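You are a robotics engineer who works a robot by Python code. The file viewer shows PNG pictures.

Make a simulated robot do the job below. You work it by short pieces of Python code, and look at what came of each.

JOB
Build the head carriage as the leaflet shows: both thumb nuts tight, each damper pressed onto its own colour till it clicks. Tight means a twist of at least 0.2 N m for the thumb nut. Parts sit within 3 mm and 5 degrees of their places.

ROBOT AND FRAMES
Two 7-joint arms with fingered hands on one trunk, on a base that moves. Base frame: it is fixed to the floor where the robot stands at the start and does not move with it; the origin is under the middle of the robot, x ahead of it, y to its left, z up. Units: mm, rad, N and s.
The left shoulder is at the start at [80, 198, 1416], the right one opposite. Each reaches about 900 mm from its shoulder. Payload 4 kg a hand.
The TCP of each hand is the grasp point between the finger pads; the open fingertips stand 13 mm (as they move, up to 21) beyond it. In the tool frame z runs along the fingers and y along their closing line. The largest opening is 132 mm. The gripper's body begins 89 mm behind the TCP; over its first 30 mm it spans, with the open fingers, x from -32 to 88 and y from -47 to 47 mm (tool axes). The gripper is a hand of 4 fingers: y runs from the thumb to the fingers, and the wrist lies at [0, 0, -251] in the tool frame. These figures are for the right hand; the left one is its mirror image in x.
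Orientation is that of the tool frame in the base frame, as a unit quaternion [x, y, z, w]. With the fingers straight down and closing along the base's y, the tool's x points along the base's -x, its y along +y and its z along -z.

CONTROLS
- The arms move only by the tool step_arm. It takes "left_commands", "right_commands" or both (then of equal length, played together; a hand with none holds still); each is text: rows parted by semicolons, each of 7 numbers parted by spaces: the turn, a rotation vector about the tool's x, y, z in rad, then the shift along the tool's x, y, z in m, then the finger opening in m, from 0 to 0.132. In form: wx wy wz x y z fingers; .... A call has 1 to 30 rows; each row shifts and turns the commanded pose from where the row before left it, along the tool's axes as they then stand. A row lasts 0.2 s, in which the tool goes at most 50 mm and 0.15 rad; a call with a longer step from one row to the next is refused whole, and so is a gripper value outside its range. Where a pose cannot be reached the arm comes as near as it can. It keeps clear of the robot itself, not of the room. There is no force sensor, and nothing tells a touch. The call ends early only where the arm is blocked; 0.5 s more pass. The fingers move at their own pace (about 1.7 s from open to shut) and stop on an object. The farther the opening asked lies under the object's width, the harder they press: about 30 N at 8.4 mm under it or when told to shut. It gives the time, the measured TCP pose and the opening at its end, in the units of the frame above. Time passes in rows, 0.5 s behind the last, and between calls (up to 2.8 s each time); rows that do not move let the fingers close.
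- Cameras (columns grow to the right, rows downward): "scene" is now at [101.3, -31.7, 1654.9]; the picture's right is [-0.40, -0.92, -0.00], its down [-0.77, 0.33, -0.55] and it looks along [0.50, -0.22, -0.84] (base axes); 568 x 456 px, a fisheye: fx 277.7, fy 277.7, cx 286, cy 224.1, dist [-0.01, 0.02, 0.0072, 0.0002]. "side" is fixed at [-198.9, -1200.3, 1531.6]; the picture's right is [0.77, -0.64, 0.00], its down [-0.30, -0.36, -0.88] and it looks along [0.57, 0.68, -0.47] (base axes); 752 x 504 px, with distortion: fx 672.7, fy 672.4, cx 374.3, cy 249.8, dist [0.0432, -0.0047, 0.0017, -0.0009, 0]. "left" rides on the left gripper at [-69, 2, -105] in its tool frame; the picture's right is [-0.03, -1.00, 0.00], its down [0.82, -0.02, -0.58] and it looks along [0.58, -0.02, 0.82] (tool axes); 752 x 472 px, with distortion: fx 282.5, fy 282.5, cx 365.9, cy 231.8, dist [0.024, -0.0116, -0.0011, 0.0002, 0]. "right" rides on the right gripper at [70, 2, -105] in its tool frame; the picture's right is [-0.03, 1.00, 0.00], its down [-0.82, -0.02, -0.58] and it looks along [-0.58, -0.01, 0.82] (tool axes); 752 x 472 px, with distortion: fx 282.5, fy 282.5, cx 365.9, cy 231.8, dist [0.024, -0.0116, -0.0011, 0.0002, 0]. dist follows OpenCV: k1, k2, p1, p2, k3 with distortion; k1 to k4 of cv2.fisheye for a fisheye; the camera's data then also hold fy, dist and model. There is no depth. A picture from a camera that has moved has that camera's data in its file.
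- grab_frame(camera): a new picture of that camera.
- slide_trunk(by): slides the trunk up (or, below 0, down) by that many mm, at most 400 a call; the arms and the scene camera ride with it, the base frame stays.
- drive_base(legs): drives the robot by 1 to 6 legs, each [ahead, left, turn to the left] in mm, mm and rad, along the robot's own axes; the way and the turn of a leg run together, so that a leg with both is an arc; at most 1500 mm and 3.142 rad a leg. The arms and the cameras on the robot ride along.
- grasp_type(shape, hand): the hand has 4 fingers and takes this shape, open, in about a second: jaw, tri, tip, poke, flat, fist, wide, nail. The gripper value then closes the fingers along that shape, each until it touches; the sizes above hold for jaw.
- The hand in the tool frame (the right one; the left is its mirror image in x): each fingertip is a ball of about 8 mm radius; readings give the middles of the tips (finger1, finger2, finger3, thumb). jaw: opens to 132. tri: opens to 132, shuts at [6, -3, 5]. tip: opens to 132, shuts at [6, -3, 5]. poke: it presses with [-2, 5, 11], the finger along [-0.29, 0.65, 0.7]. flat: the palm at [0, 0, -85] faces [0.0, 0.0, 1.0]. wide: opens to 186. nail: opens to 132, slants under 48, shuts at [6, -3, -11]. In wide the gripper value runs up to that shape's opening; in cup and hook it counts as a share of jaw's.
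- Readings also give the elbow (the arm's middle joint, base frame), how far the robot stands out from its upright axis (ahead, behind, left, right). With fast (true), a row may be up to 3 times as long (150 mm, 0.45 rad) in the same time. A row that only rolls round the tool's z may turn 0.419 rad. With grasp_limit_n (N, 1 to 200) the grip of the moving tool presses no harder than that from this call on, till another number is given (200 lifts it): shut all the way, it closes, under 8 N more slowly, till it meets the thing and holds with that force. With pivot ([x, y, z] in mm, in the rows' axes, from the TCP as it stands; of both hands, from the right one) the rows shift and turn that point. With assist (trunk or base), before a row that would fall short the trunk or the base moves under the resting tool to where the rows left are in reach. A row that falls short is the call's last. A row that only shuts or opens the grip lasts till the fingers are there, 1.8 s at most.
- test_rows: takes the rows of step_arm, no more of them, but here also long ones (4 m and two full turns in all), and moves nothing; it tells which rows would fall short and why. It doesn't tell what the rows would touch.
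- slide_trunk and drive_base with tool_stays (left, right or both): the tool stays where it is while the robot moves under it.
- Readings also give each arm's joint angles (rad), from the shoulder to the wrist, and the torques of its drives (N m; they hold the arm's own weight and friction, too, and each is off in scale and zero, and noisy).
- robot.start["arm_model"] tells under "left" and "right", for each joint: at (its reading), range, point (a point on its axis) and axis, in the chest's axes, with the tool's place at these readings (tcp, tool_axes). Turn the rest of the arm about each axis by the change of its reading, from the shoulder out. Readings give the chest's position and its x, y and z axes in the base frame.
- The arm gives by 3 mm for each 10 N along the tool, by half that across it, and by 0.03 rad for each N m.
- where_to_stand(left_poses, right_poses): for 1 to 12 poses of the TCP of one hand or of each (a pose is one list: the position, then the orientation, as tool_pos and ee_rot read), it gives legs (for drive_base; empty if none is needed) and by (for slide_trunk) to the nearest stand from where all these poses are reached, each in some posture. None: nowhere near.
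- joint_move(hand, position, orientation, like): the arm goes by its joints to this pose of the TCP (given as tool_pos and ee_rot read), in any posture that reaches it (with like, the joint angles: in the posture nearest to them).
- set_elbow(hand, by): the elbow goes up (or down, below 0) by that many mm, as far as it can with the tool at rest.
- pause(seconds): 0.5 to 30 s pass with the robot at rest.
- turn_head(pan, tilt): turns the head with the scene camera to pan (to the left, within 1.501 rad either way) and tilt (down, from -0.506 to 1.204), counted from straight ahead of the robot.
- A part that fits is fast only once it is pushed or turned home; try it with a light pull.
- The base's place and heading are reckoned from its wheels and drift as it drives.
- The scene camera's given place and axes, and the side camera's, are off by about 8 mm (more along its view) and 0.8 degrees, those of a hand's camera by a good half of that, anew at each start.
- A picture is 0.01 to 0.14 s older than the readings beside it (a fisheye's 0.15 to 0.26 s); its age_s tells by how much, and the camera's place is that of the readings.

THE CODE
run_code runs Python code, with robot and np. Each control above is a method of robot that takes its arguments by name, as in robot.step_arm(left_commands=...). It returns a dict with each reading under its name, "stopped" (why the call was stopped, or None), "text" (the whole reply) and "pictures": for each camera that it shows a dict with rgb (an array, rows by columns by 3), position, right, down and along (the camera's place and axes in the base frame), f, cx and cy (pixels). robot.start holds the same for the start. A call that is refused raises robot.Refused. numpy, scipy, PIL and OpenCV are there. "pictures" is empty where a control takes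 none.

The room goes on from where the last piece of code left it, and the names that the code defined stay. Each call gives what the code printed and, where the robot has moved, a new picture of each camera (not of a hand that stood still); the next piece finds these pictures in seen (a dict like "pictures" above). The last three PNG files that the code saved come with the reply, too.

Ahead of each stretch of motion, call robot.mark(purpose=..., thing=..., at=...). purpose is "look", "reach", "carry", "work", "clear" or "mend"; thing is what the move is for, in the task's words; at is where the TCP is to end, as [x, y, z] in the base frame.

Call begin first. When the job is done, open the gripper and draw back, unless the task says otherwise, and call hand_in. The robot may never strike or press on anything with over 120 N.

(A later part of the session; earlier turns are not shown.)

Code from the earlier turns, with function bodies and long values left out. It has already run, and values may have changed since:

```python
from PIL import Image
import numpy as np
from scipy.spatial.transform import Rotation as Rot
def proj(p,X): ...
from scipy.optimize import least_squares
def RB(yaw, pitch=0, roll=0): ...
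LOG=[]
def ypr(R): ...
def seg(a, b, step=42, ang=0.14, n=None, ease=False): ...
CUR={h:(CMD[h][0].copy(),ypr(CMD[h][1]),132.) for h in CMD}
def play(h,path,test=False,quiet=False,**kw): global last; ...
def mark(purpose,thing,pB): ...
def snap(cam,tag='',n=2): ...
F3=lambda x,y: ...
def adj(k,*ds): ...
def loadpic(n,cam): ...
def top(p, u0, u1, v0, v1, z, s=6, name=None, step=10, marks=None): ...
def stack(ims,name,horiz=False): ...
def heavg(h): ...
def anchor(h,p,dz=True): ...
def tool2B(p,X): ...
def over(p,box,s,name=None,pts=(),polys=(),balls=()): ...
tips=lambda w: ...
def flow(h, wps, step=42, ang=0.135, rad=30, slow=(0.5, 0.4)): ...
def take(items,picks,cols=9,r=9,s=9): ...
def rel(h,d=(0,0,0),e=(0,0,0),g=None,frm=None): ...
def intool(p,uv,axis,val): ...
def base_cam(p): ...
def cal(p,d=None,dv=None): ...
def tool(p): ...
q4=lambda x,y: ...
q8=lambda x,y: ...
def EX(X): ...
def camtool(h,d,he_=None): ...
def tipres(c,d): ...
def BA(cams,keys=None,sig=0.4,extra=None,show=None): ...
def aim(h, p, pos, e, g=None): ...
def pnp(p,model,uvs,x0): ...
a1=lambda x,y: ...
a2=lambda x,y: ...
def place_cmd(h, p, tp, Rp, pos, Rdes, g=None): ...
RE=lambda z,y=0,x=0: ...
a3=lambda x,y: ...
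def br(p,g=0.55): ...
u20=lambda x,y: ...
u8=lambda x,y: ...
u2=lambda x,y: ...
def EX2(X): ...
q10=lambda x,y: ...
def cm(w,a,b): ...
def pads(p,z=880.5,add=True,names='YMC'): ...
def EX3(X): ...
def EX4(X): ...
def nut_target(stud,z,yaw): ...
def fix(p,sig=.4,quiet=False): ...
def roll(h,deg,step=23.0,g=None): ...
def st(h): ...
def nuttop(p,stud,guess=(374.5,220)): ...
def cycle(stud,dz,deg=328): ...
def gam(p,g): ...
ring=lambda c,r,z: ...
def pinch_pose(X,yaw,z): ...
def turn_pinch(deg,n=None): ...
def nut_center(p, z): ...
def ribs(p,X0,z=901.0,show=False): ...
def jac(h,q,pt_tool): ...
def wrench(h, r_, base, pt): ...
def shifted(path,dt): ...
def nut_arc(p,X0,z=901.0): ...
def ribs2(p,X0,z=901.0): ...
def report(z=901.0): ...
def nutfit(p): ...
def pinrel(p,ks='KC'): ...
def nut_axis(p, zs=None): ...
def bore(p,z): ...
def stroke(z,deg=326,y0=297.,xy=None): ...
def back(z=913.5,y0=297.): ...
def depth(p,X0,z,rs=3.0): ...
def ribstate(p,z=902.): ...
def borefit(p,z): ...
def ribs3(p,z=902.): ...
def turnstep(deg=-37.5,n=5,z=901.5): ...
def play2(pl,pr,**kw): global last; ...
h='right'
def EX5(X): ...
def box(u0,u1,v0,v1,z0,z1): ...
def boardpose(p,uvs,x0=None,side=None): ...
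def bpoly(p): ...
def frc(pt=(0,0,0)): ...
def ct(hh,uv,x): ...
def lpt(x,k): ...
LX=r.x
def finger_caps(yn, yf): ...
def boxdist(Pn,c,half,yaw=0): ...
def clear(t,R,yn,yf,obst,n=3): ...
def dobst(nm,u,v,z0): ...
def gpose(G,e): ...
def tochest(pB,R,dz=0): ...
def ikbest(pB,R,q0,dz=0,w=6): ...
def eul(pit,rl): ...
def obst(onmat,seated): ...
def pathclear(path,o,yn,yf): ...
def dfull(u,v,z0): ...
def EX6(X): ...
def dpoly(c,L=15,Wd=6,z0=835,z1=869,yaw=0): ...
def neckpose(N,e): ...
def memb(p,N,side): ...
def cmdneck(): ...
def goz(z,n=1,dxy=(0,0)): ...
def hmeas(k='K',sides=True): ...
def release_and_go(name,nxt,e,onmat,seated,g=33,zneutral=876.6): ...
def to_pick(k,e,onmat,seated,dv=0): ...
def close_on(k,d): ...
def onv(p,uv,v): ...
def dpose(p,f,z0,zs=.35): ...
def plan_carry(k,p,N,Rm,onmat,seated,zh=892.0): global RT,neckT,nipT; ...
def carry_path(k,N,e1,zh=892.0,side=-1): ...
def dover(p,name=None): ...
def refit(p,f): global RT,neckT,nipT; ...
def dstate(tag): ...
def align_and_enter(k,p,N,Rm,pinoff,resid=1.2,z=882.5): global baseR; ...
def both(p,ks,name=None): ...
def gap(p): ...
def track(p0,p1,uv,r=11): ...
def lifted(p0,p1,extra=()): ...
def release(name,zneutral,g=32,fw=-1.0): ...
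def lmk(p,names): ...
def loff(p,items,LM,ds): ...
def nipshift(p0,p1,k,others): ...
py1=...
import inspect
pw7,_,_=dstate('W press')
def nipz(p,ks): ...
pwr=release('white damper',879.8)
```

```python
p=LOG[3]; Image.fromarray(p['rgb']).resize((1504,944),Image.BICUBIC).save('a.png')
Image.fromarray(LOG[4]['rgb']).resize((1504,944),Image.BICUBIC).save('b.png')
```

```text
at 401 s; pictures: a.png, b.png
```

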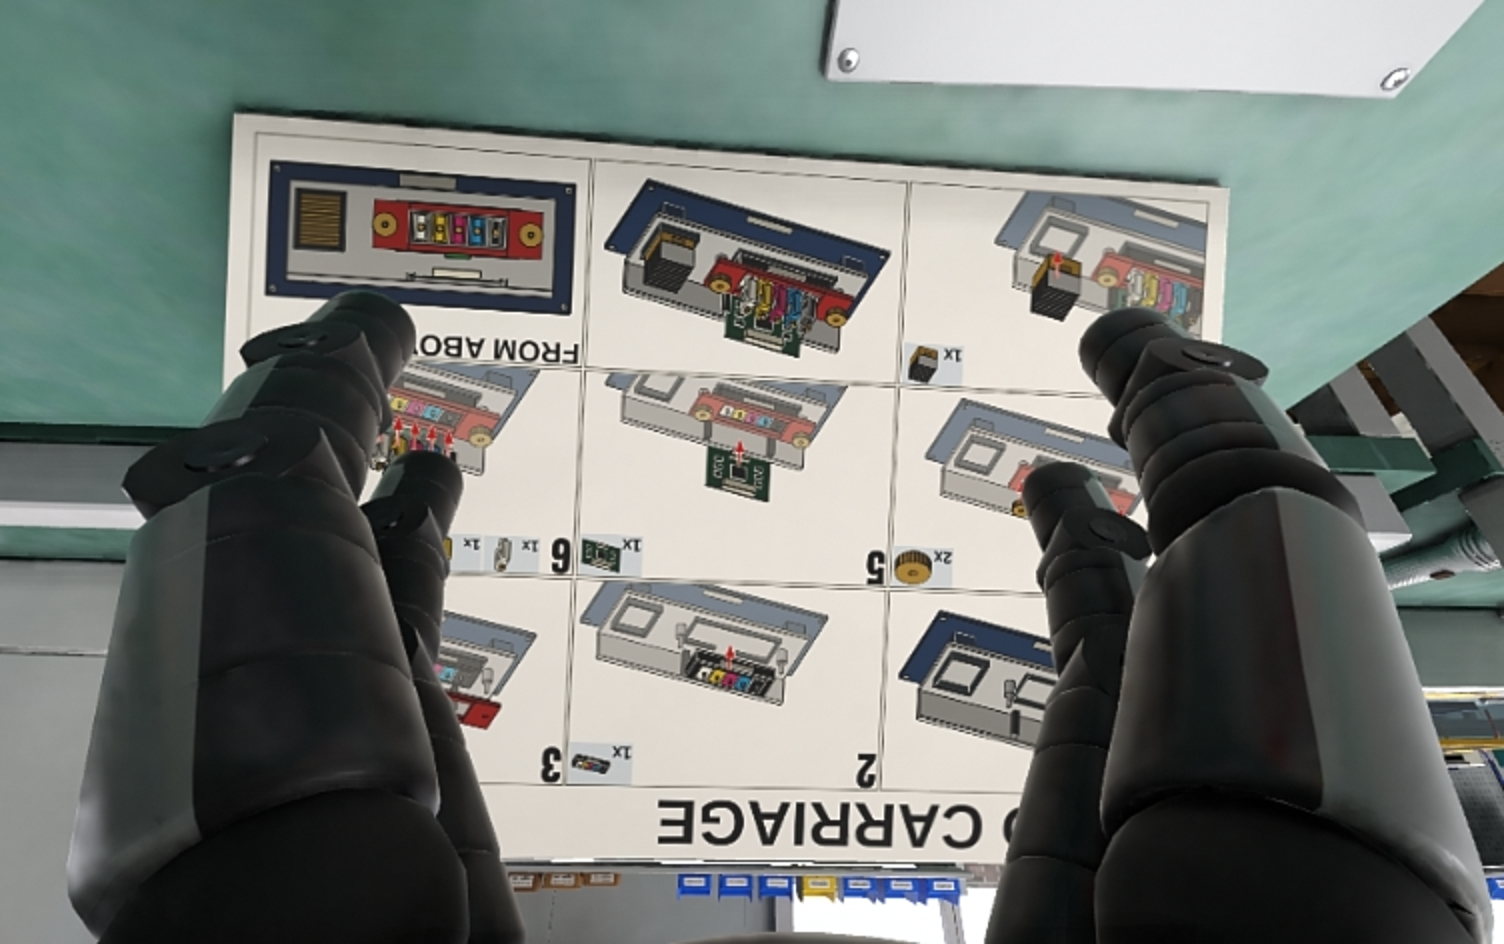

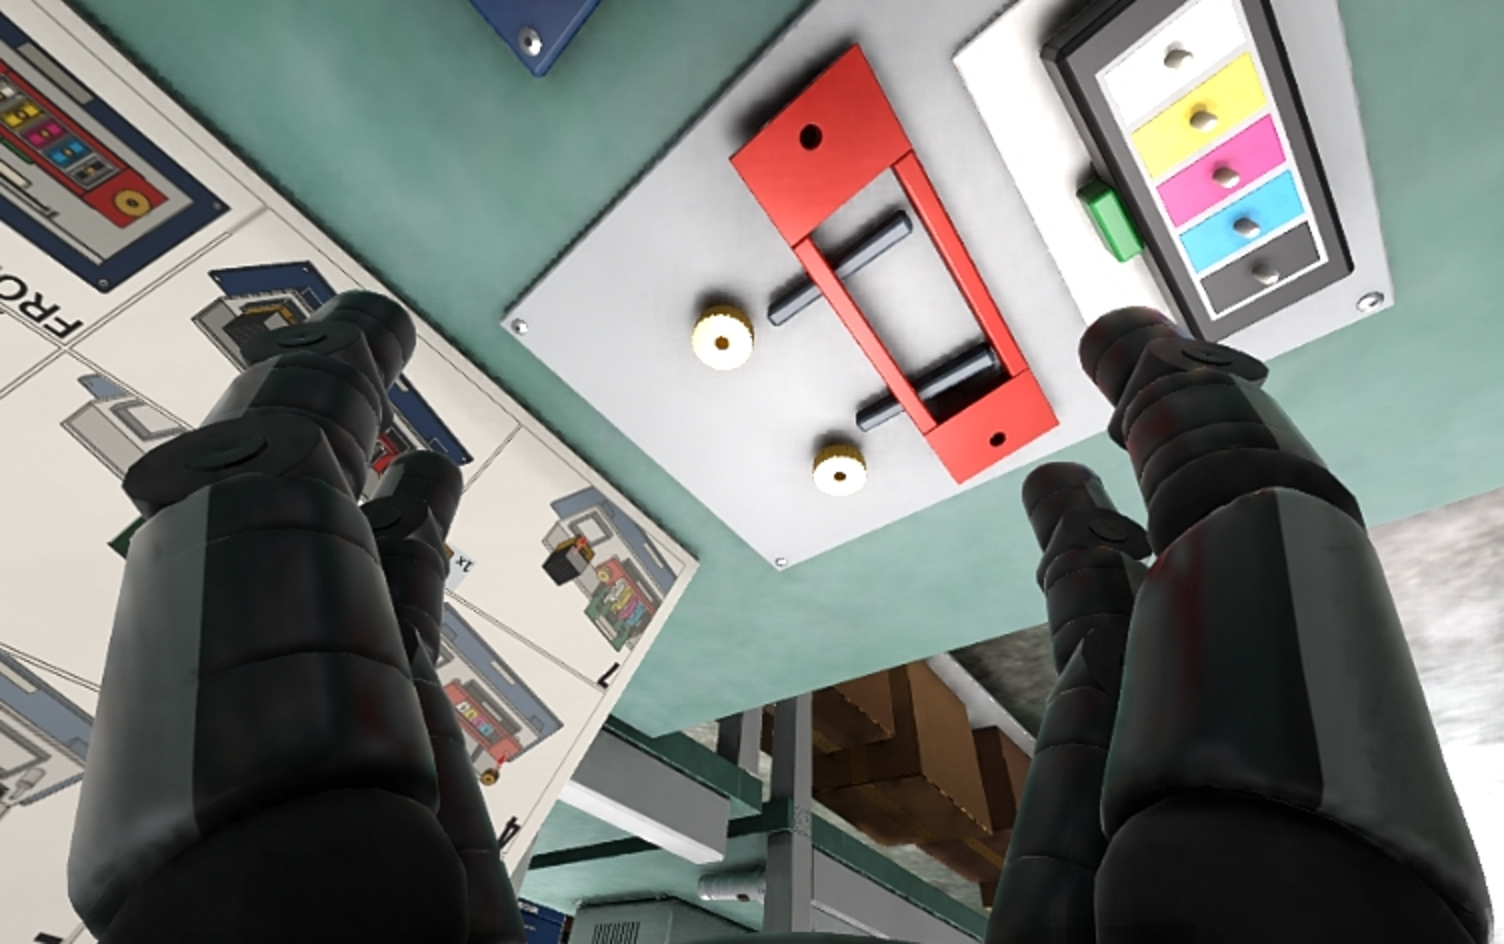

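```python
eL=np.array([90+LX[2],0.,0.]); c=CUR[h]; print(c)
hovL=np.array([LX[0],LX[1],902.])
path=flow(h,[(c[0]+[0,-45,20],c[1]*.9+eL*.1,50),(hovL+[-2,45,35],eL,74),(hovL,eL,74)],rad=25,step=42)
for q in path: print(q[0].round(1),q[1].round(1),round(q[2],1))
print(pathclear(path[:2],obst([],list('KCMYW')),30,30),pathclear(path[2:],obst([],list('KCMYW')),45,45))
play(h,path+[(hovL-[0,0,31],eL,74)],test=True)
```

```text
(array([ 638.78, -165.09,  939.97]), array([89.09,  4.24, -0.64]), 32)
[ 638.8 -184.1  948.4] [87.8  4.1 -0.6] 50
[ 639.9 -224.2  957.9] [84.3  3.6 -0.5] 74
[ 642.9 -265.4  954. ] [79.2  2.8 -0.4] 74
[ 645.9 -306.6  949.6] [74.1  2.1 -0.3] 74
[ 649.  -347.8  945.2] [68.9  1.4 -0.2] 74
[ 652.  -389.   940.8] [63.8  0.6 -0.1] 74
[ 654.7 -429.1  931.1] [59.8  0.1 -0. ] 74
[ 656.  -456.3  912.2] [59.4  0.   0. ] 74
[ 656.6 -469.4  902. ] [59.4  0.   0. ] 74
[((19.6, 'Wseat', 'far1dist'), 0), ((45.0, 'nutR', 'far1dist'), 1)] [((18.2, 'lamp', 'far-1dist'), 6), ((23.4, 'lamp', 'near-1dist'), 5)]
every row is in reach
right fingertips at the last pose, as now bent (base frame): [[486.0, -619.0, 866.0], [511.0, -594.0, 866.0], [545.0, -628.0, 866.0], [519.0, -653.0, 866.0]]
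at 401 s; pictures: scene, side
```

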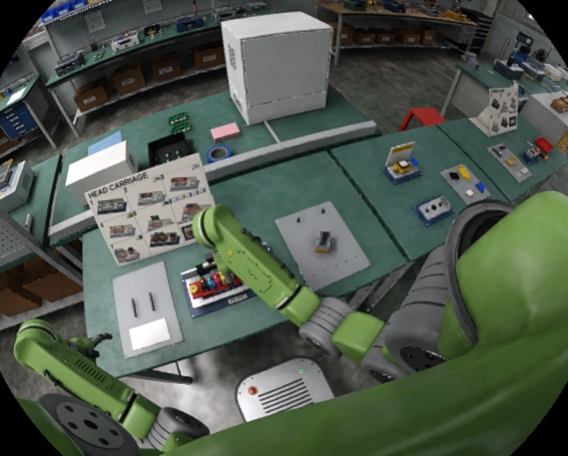

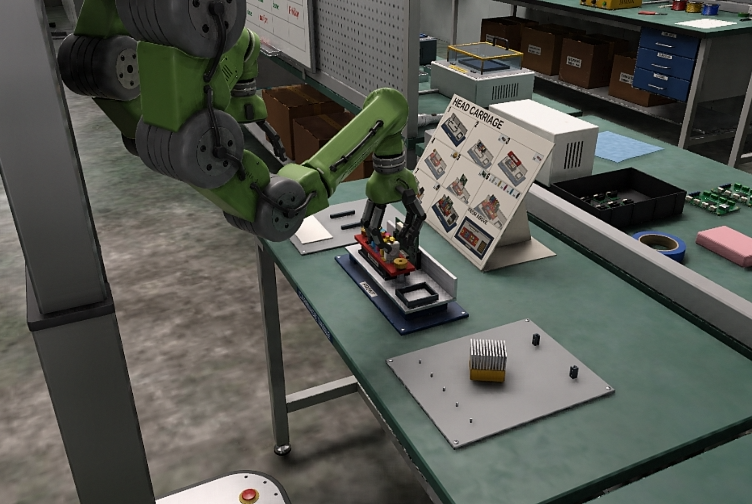

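```python
mark('reach','UV lamp',hovL-[0,0,31])
play(h,path[:2],quiet=True); pk0=snap('right','over pocket',3)
play(h,path[2:],quiet=True); st(h); pl0=snap('right','L hover',3)
over(gam(pk0,.6),(260,60,470,220),7,'a.png')
E=lambda X:[[lpt(X,(a,b,k)) for a,b in((1,1),(1,-1),(-1,-1),(-1,1))] for k in 'ftb']
over(gam(pl0,.8),(270,100,470,290),6,'b.png',pts=[q for e_ in E(LX) for q in e_])
```

```text
t 404.3 pos [ 659.57 -468.82  902.4 ] dz 0.4 yawerr 0.37 j7 -0.583 tq [-0.03, 10.01, 12.33, 7.56, -0.03, 0.02, 0.08] w 73.6 
   tips [[17.8, 43.3, 4.7], [-17.8, 44.3, 5.6], [-18.6, -44.0, 6.0], [18.5, -44.9, 5.7]]
at 404 s; pictures: scene, right, side, a.png, b.png
```

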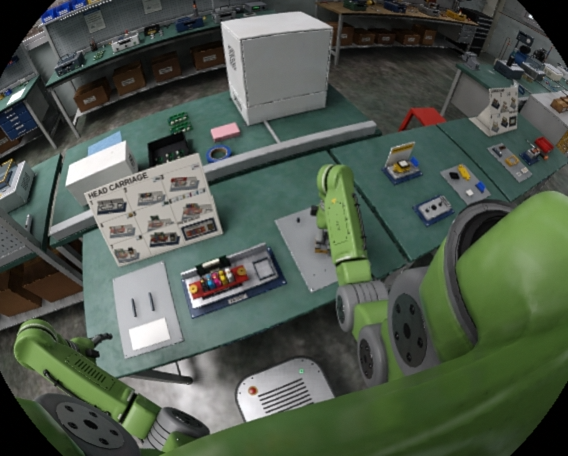

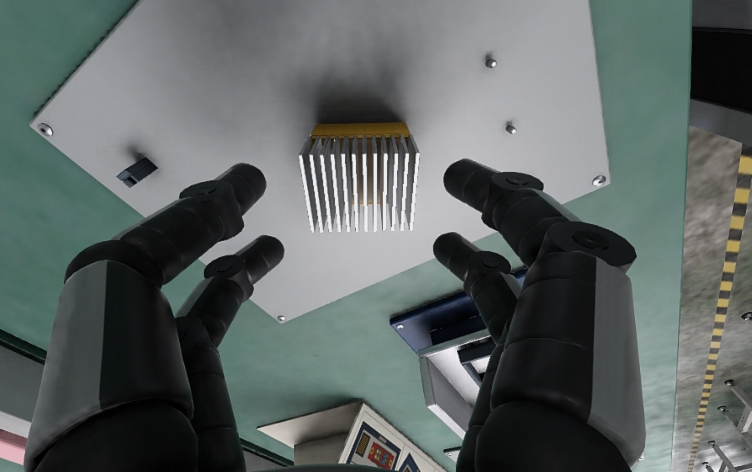

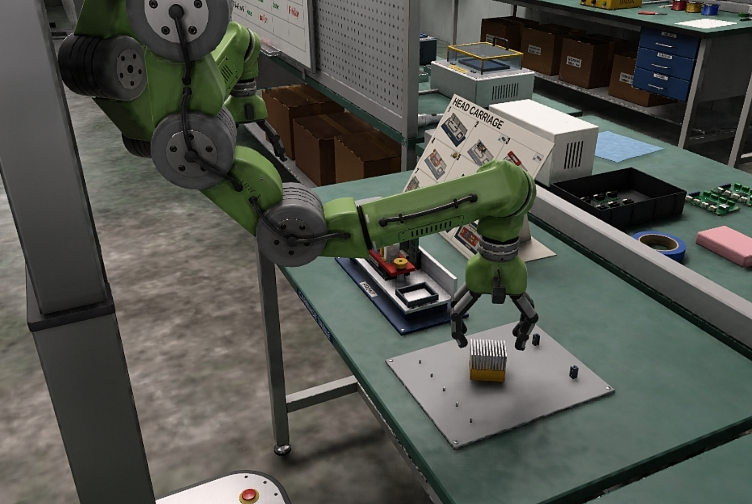

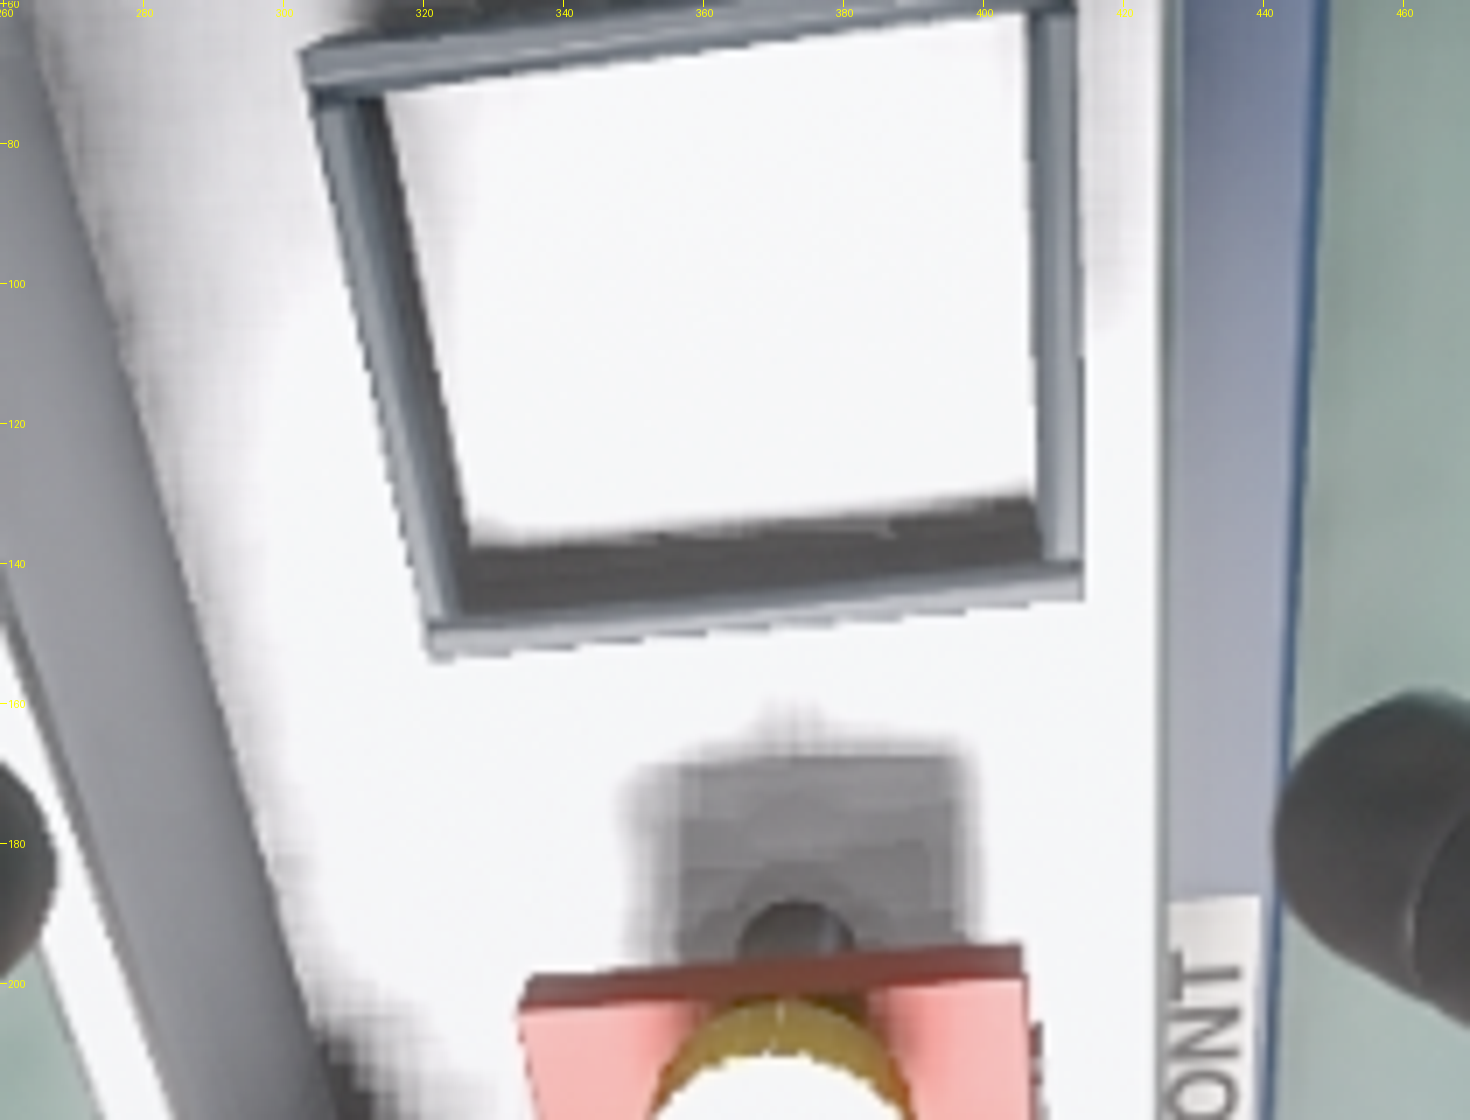

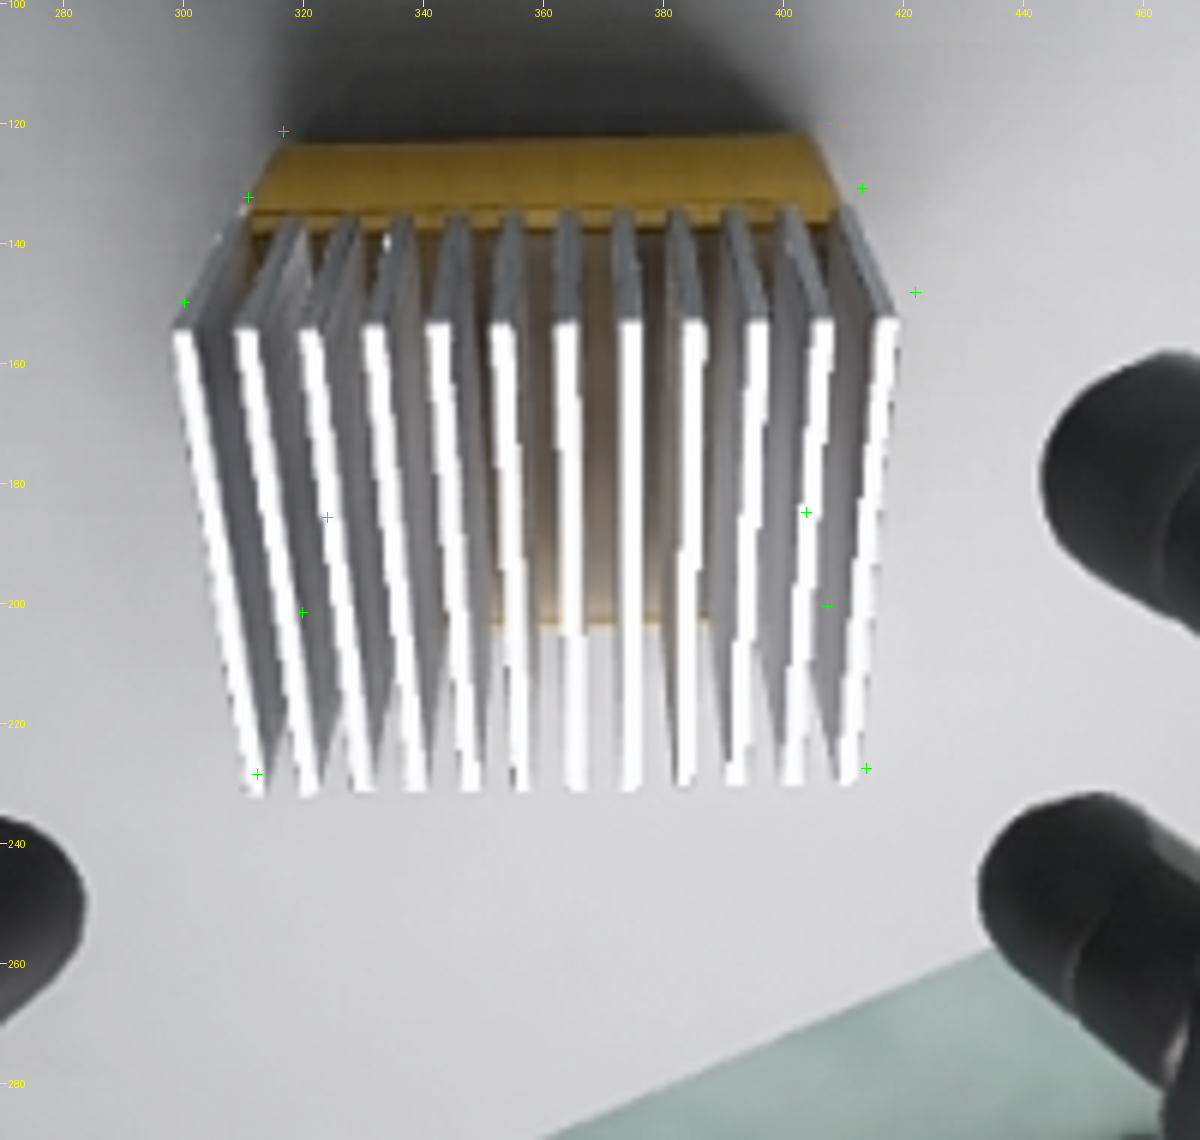

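```python
def lp(x,k):
    R=Rot.from_euler('z',x[2],degrees=True).as_matrix(); L,W,z={'f':(x[3],x[4],x[5]),'m':(x[3],x[4],x[6]),'b':(x[7],x[8],x[9])}[k[2]]
    return R@np.array([k[0]*L/2,k[1]*W/2,z])+[x[0],x[1],0]
ob0={(1,-1,'f'):(298.2,154.3),(-1,-1,'f'):(419.3,152.3),(1,1,'f'):(310.7,232.2),(-1,1,'f'):(412.5,230.2),(1,-1,'m'):(309.5,134.3),(-1,-1,'m'):(411,133.2),(1,-1,'b'):(316.2,123.5),(-1,-1,'b'):(405,121.7)}
ob1={(-1,-1,'f'):(175.8,73.3),(-1,1,'f'):(165.8,184.8),(-1,-1,'m'):(224,64),(-1,1,'m'):(207,158.8),(-1,-1,'b'):(251,61),(-1,1,'b'):(232.6,141.5)}
def res(x):
    r=[]
    for k,u in ob0.items(): r+=list((proj(cal(pl0),lp(x,k))[0]-u)/(.5 if k[2]=='f' else 1))
    for k,u in ob1.items(): r+=list((proj(cal(py1),lp(x,k)+x[10:13])[0]-u)/(.7 if k[2]!='b' else 1.5))
    return np.r_[r,x[10:13]/.8,(x[9]-825.3)/1.0]
r=least_squares(res,np.r_[LX[:6],849,55,43,825,0,0,0]); LY=r.x; print(LY.round(2),np.sqrt(np.diag(np.linalg.inv(r.jac.T@r.jac))).round(2),r.fun.round(1))
# pocket
over(gam(pk0,.6),(290,40,430,165),9,'a.png')
top(gam(pk0,.6),600,685,-290,-220,870,s=12,name='b.png')
```

```text
[ 658.75 -467.86  -30.14   55.87   44.32  876.98  849.14   54.67   43.26  825.07   -0.54   -0.87   -0.7 ] [0.26 0.35 0.17 0.38 0.34 0.76 0.96 0.75 0.8  0.88 0.54 0.33 0.56] [-0.3 -0.  -0.1 -1.4  1.2 -0.3 -0.5  0.3 -1.3  1.3  0.6 -0.  -0.3  0.7  0.6  0.4  0.   0.9 -1.  -0.   0.9  0.3 -0.4 -0.3  0.4 -1.4 -0.4 -0.5 -0.7
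 -1.1 -0.9 -0.2]
at 404 s; pictures: a.png, b.png
```

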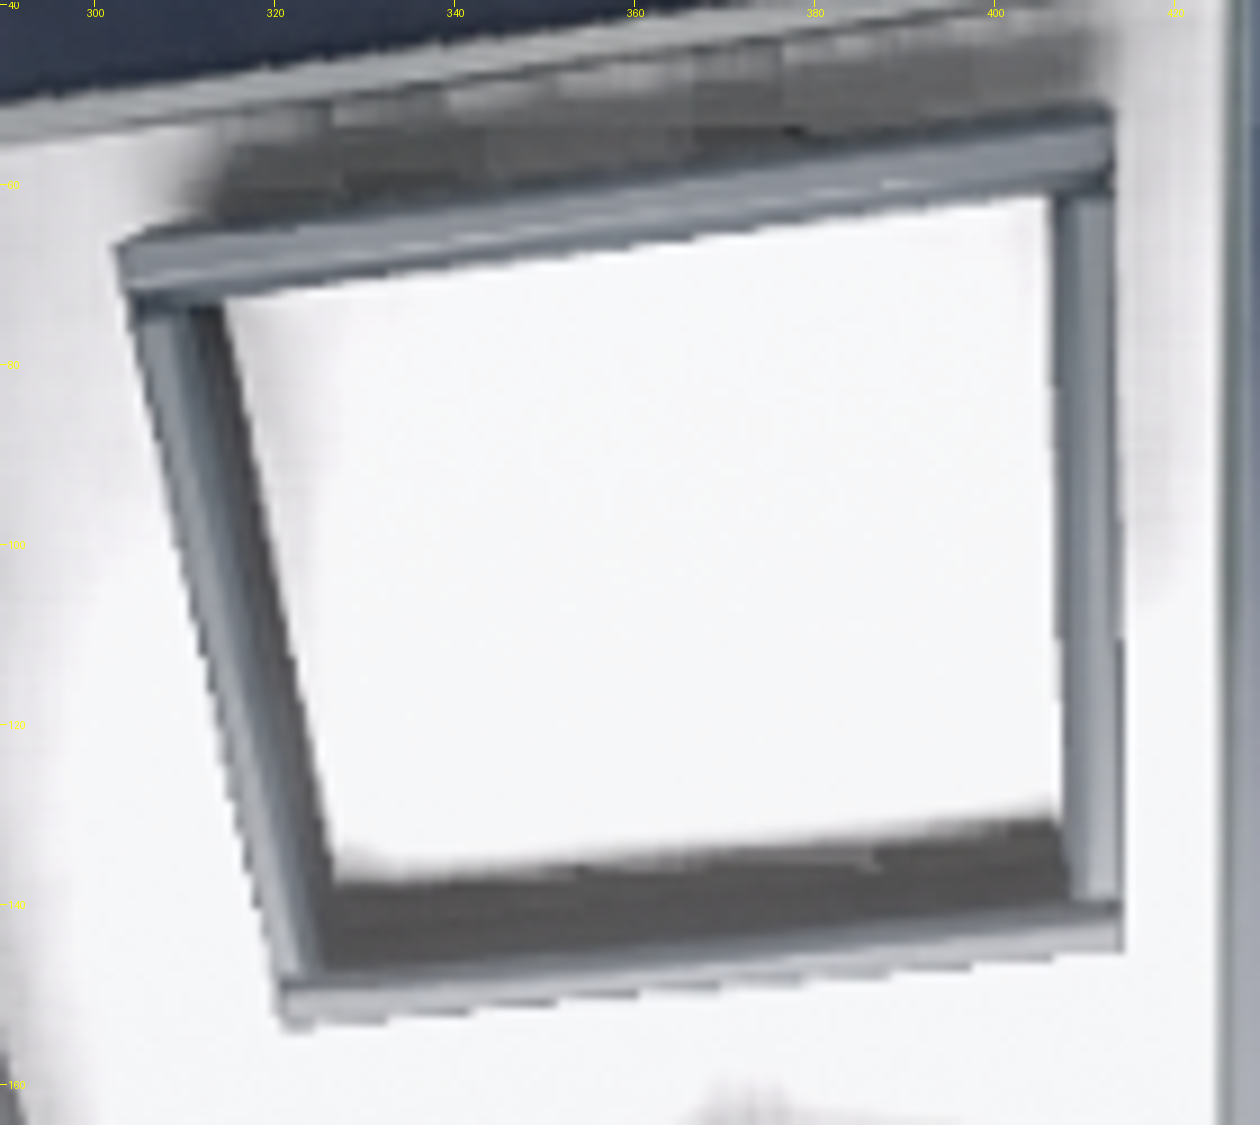

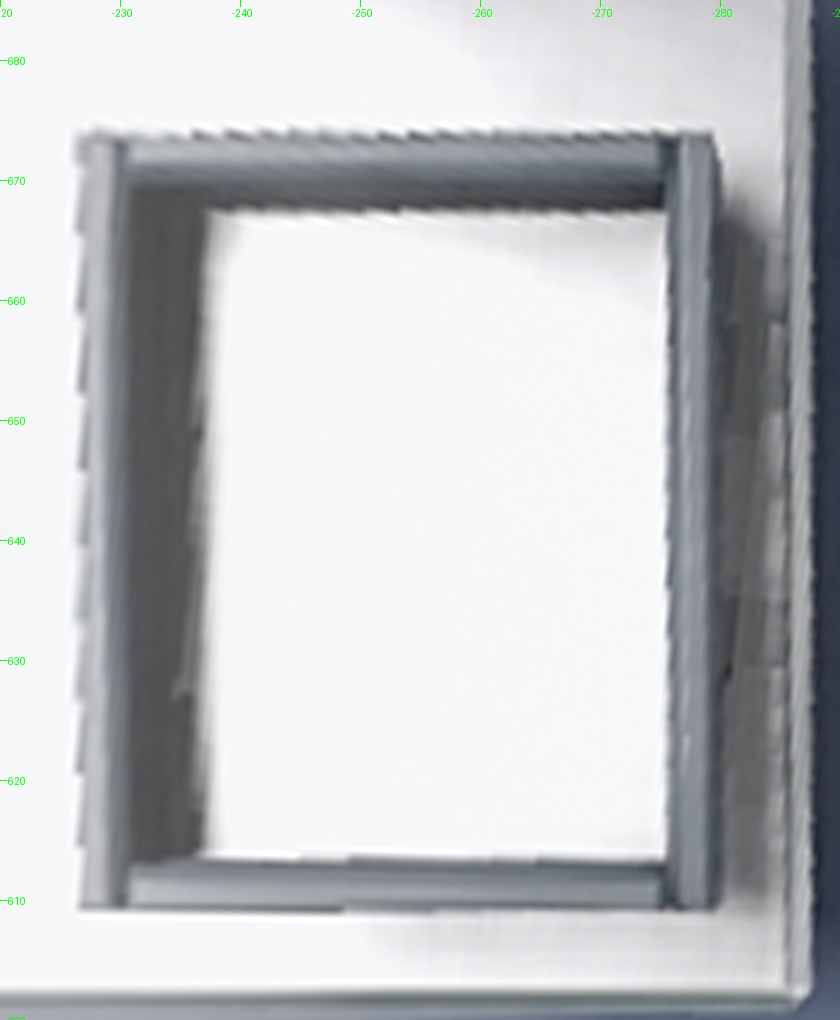

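```python
anchor(h,pl0); eL=np.array([90+LY[2],0,0]); g_=np.array([LY[0],LY[1],870.5])
play(h,seg(CUR[h],(g_,eL,74),n=4,ease=True),quiet=True); st(h)
pl1=snap('right','L open',3); t,R=tool(pl1); print(t,ypr(R))
E=lambda X:[lp(X,(a,b,k)) for a,b in((1,1),(1,-1),(-1,-1),(-1,1)) for k in 'fmb']
over(gam(pl1,.8),(250,120,480,310),5,'b.png',pts=E(LY))
```

```text
anchor shift [3.24 0.95 0.84] [0.31 0.11 0.02]
t 405.5 pos [ 657.67 -467.15  870.4 ] dz -0.1 yawerr -0.25 j7 -0.497 tq [0.28, 9.3, 12.36, 8.29, 0.08, -0.13, 0.08] w 73.6 
   tips [[17.8, 43.3, 4.7], [-17.8, 44.3, 5.6], [-18.6, -44.0, 6.0], [18.5, -44.9, 5.7]]
[ 657.96 -468.14  870.26] [59.62  0.04  0.02]
at 406 s; pictures: scene, right, side, b.png
```

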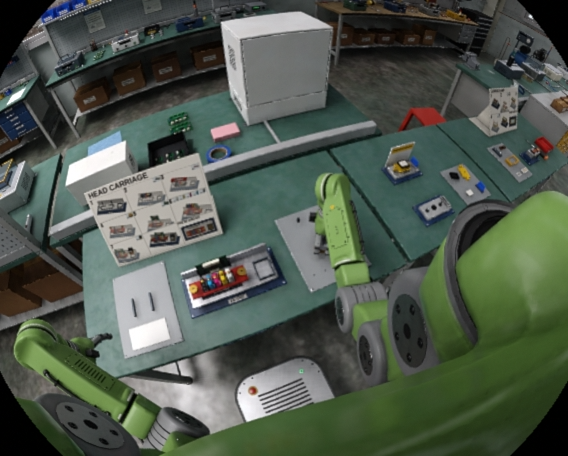

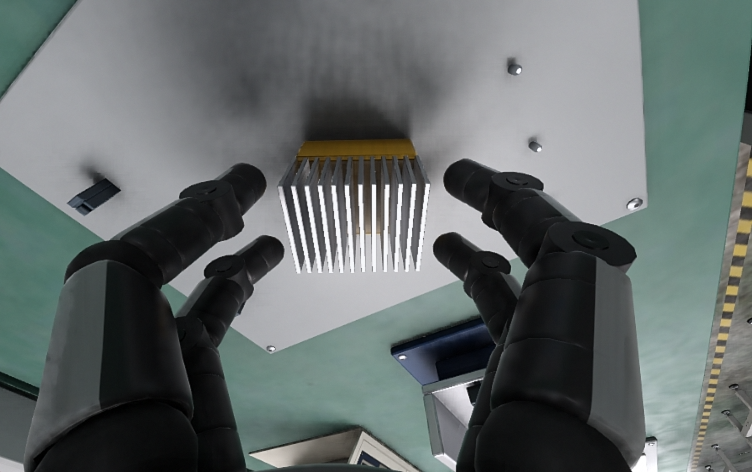

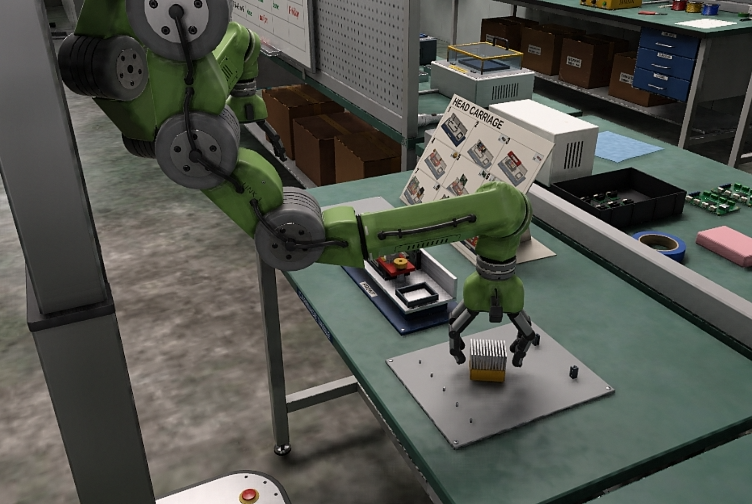

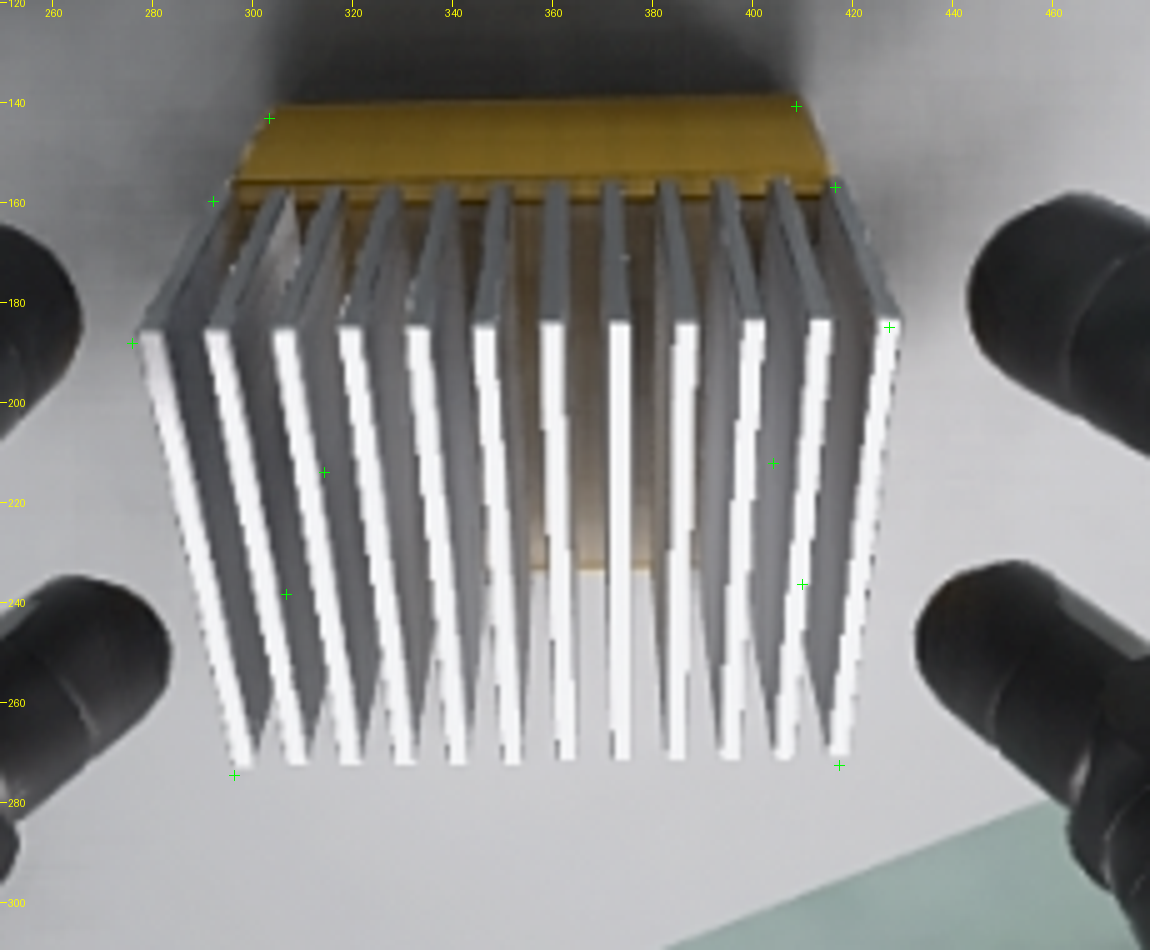

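```python
s=(CUR[h][0],CUR[h][1],46)
play(h,[s,s,s],quiet=True); st(h); pl2=snap('right','L grip',3)
over(gam(pl2,.8),(260,125,450,290),6,'b.png')
```

```text
t 407.2 pos [ 656.92 -467.04  868.9 ] dz -1.6 yawerr -0.14 j7 -0.497 tq [0.08, 10.66, 13.24, 8.47, 0.0, -0.05, 0.02] w 51.0 
   tips [[17.6, 32.2, 5.1], [-18.2, 32.6, 5.1], [-18.7, -32.6, 4.9], [18.8, -32.7, 4.9]]
at 407 s; pictures: scene, right, side, b.png
```

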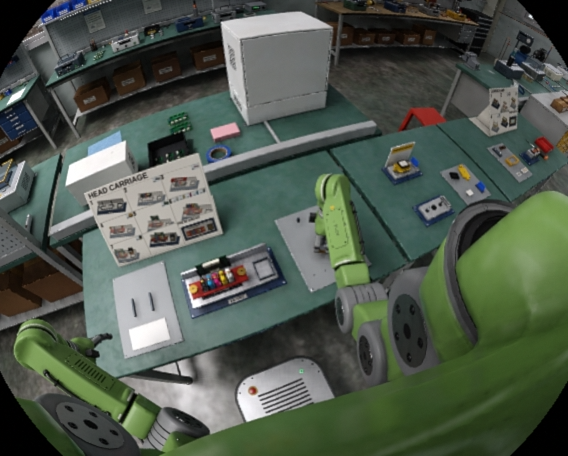

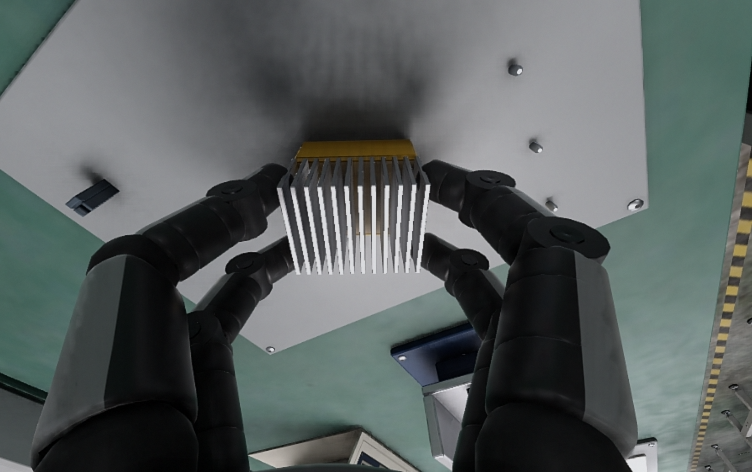

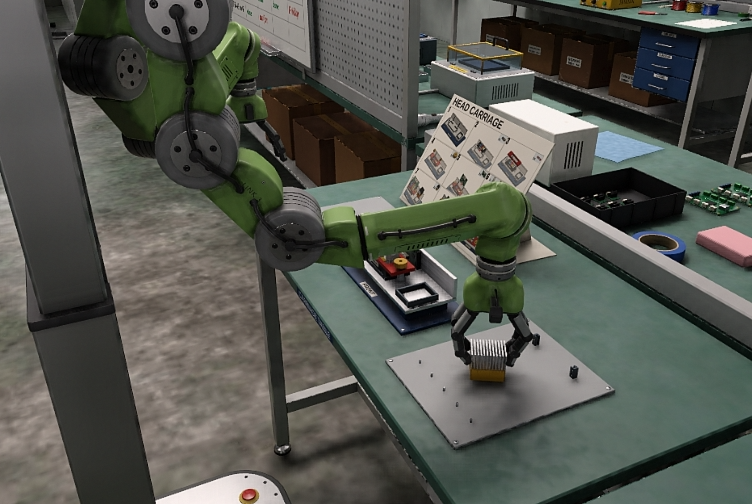

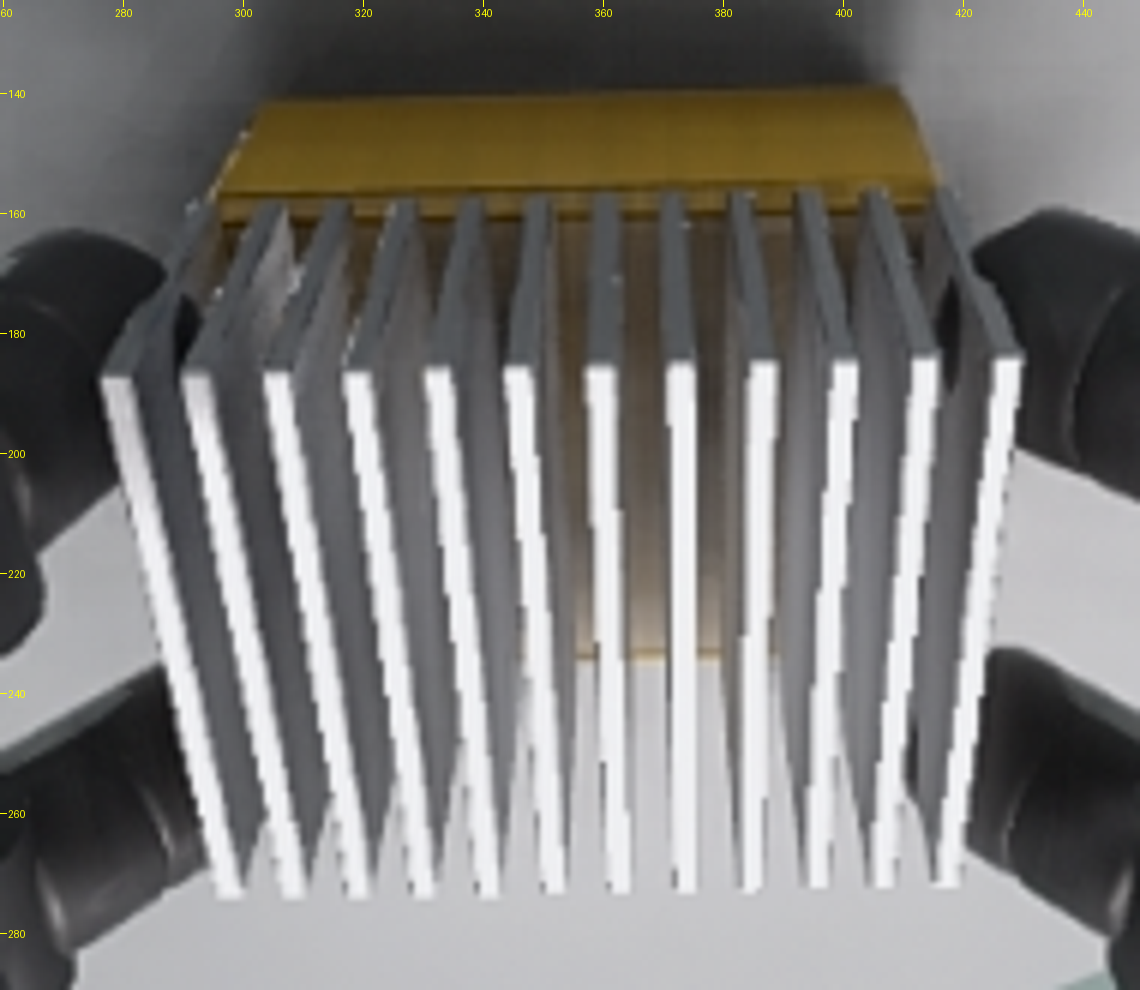

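```python
LM3={}
for a in(1,-1):
    for b in(1,-1):
        LM3[(a,b,'f')]=[a*LY[3]/2,b*LY[4]/2,LY[5]-825.1]; LM3[(a,b,'m')]=[a*LY[3]/2,b*LY[4]/2,LY[6]-825.1]; LM3[(a,b,'b')]=[a*LY[7]/2,b*LY[8]/2,0]
def lpose(p,f,x0,prior):
    c=cal(p); M=np.array([LM3[k] for k in f]); U=np.array([f[k] for k in f]); sg=np.array([.5 if k[2]=='f' else .9 for k in f])[:,None]
    def res(x): return np.r_[((proj(c,M@Rot.from_euler('ZYX',x[3:],degrees=True).as_matrix().T+x[:3])-U)/sg).ravel(),(x-x0)/prior]
    r=least_squares(res,x0); print('lamp',r.x.round(2),np.sqrt(np.diag(np.linalg.inv(r.jac.T@r.jac))).round(2),r.fun[:-6].round(1))
    return r.x[:3],Rot.from_euler('ZYX',r.x[3:],degrees=True).as_matrix()
fL={(1,-1,'f'):(276.5,187),(-1,-1,'f'):(429.8,183.8),(1,1,'f'):(296.2,274.2),(-1,1,'f'):(419,272.3),(1,-1,'m'):(292.5,158.3),(-1,-1,'m'):(417.8,155.7),(1,-1,'b'):(303.2,141.3),(-1,-1,'b'):(409.5,139)}
NL,RL=lpose(pl2,fL,np.array([LY[0],LY[1],825.1,LY[2],0,0]),np.array([5,5,1.2,3,.5,.5]))
t,R=tool(pl2); lampT=R.T@(NL-t); lampR=R.T@RL; print(lampT,ypr(R),t)
anchor(h,pl2); e0=CUR[h][1]; e1=ypr(RL.T@R); print(e1)
PK=np.array([641.55,-253.3])
lpz=lambda P,e:(np.array(P,float)-RB(*e)@lampT,e,46)
path=flow(h,[lpz([NL[0],NL[1],880],e0),lpz([PK[0]+2,PK[1]-45,893],e1),lpz([PK[0],PK[1]-3,890],e1),lpz([PK[0],PK[1],876],e1)],rad=25,step=42,slow=(.25,.3))
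for q in path: print((q[0]+RB(*q[1])@lampT).round(1),q[1].round(1))
print(pathclear(path+[lpz([PK[0],PK[1],857.5],e1)],{k:v for k,v in obst([],list('KCMYW')).items() if k!='lamp'},33,33))
print(pathclear([lpz([PK[0],PK[1],857.5],e1)],{k:v for k,v in obst([],list('KCMYW')).items() if k!='lamp'},41,41))
```

```text
lamp [ 657.43 -468.47  824.82  -30.36   -0.22   -0.22] [0.24 0.24 0.26 0.2  0.27 0.25] [-0.2 -0.4 -0.2  0.   0.6  0.4 -0.4  0.1 -0.3 -0.2  0.4 -0.2  0.1  0.2  0.3  0.3]
[ 0.53 -0.27 44.26] [59.66 -0.08  0.02] [ 657.53 -467.9   869.08]
anchor shift [-1.22 -0.04 -1.42] [-0.21 -0.08  0.02]
[90.02 -0.3   0.2 ]
[ 657.4 -468.5  834.2] [59.7 -0.1  0. ]
[ 657.1 -464.7  870.9] [60.3 -0.1  0. ]
[ 654.4 -431.1  882.9] [66.3 -0.1  0.1]
[ 651.3 -393.9  885.7] [73.  -0.2  0.1]
[ 648.3 -356.7  888.5] [79.6 -0.2  0.1]
[ 645.3 -319.5  891.4] [86.2 -0.3  0.2]
[ 642.8 -282.2  891.8] [90.  -0.3  0.2]
[ 641.6 -257.   886.3] [90.  -0.3  0.2]
[ 641.6 -253.3  876. ] [90.  -0.3  0.2]
[((11.8, 'wall', 'far-1mid'), 9), ((24.1, 'wall', 'near-1dist'), 8)]
[((7.2, 'wall', 'far-1dist'), 0)]
at 407 s; pictures: none, as the robot has not moved
```

```python
mark('carry','UV lamp',lpz([PK[0],PK[1],857.5],e1)[0])
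play(h,path,quiet=True); st(h); pl3=snap('right','L over',3)
t,R=tool(pl3); print('bottom',t+R@lampT,ypr(R))
pko=[[641.55+a*32.45,-253.1+b*26.45,870] for a,b in((1,1),(1,-1),(-1,-1),(-1,1))]
over(gam(pl3,.7),(260,100,450,290),6,'b.png',pts=[t+R@(lampT+lampR@np.array(v)) for v in LM3.values()]+pko)
```

```text
t 410.1 pos [ 639.42 -253.42  920.4 ] dz 0.1 yawerr 0.14 j7 -0.658 tq [0.38, 8.91, 13.88, 8.6, 0.07, -0.02, 0.02] w 50.5 
   tips [[17.6, 32.2, 5.1], [-18.2, 32.6, 5.1], [-18.7, -32.6, 4.9], [18.8, -32.7, 4.9]]
bottom [ 639.86 -253.76  876.87] [90.16 -0.22  0.28]
at 410 s; pictures: scene, right, side, b.png
```

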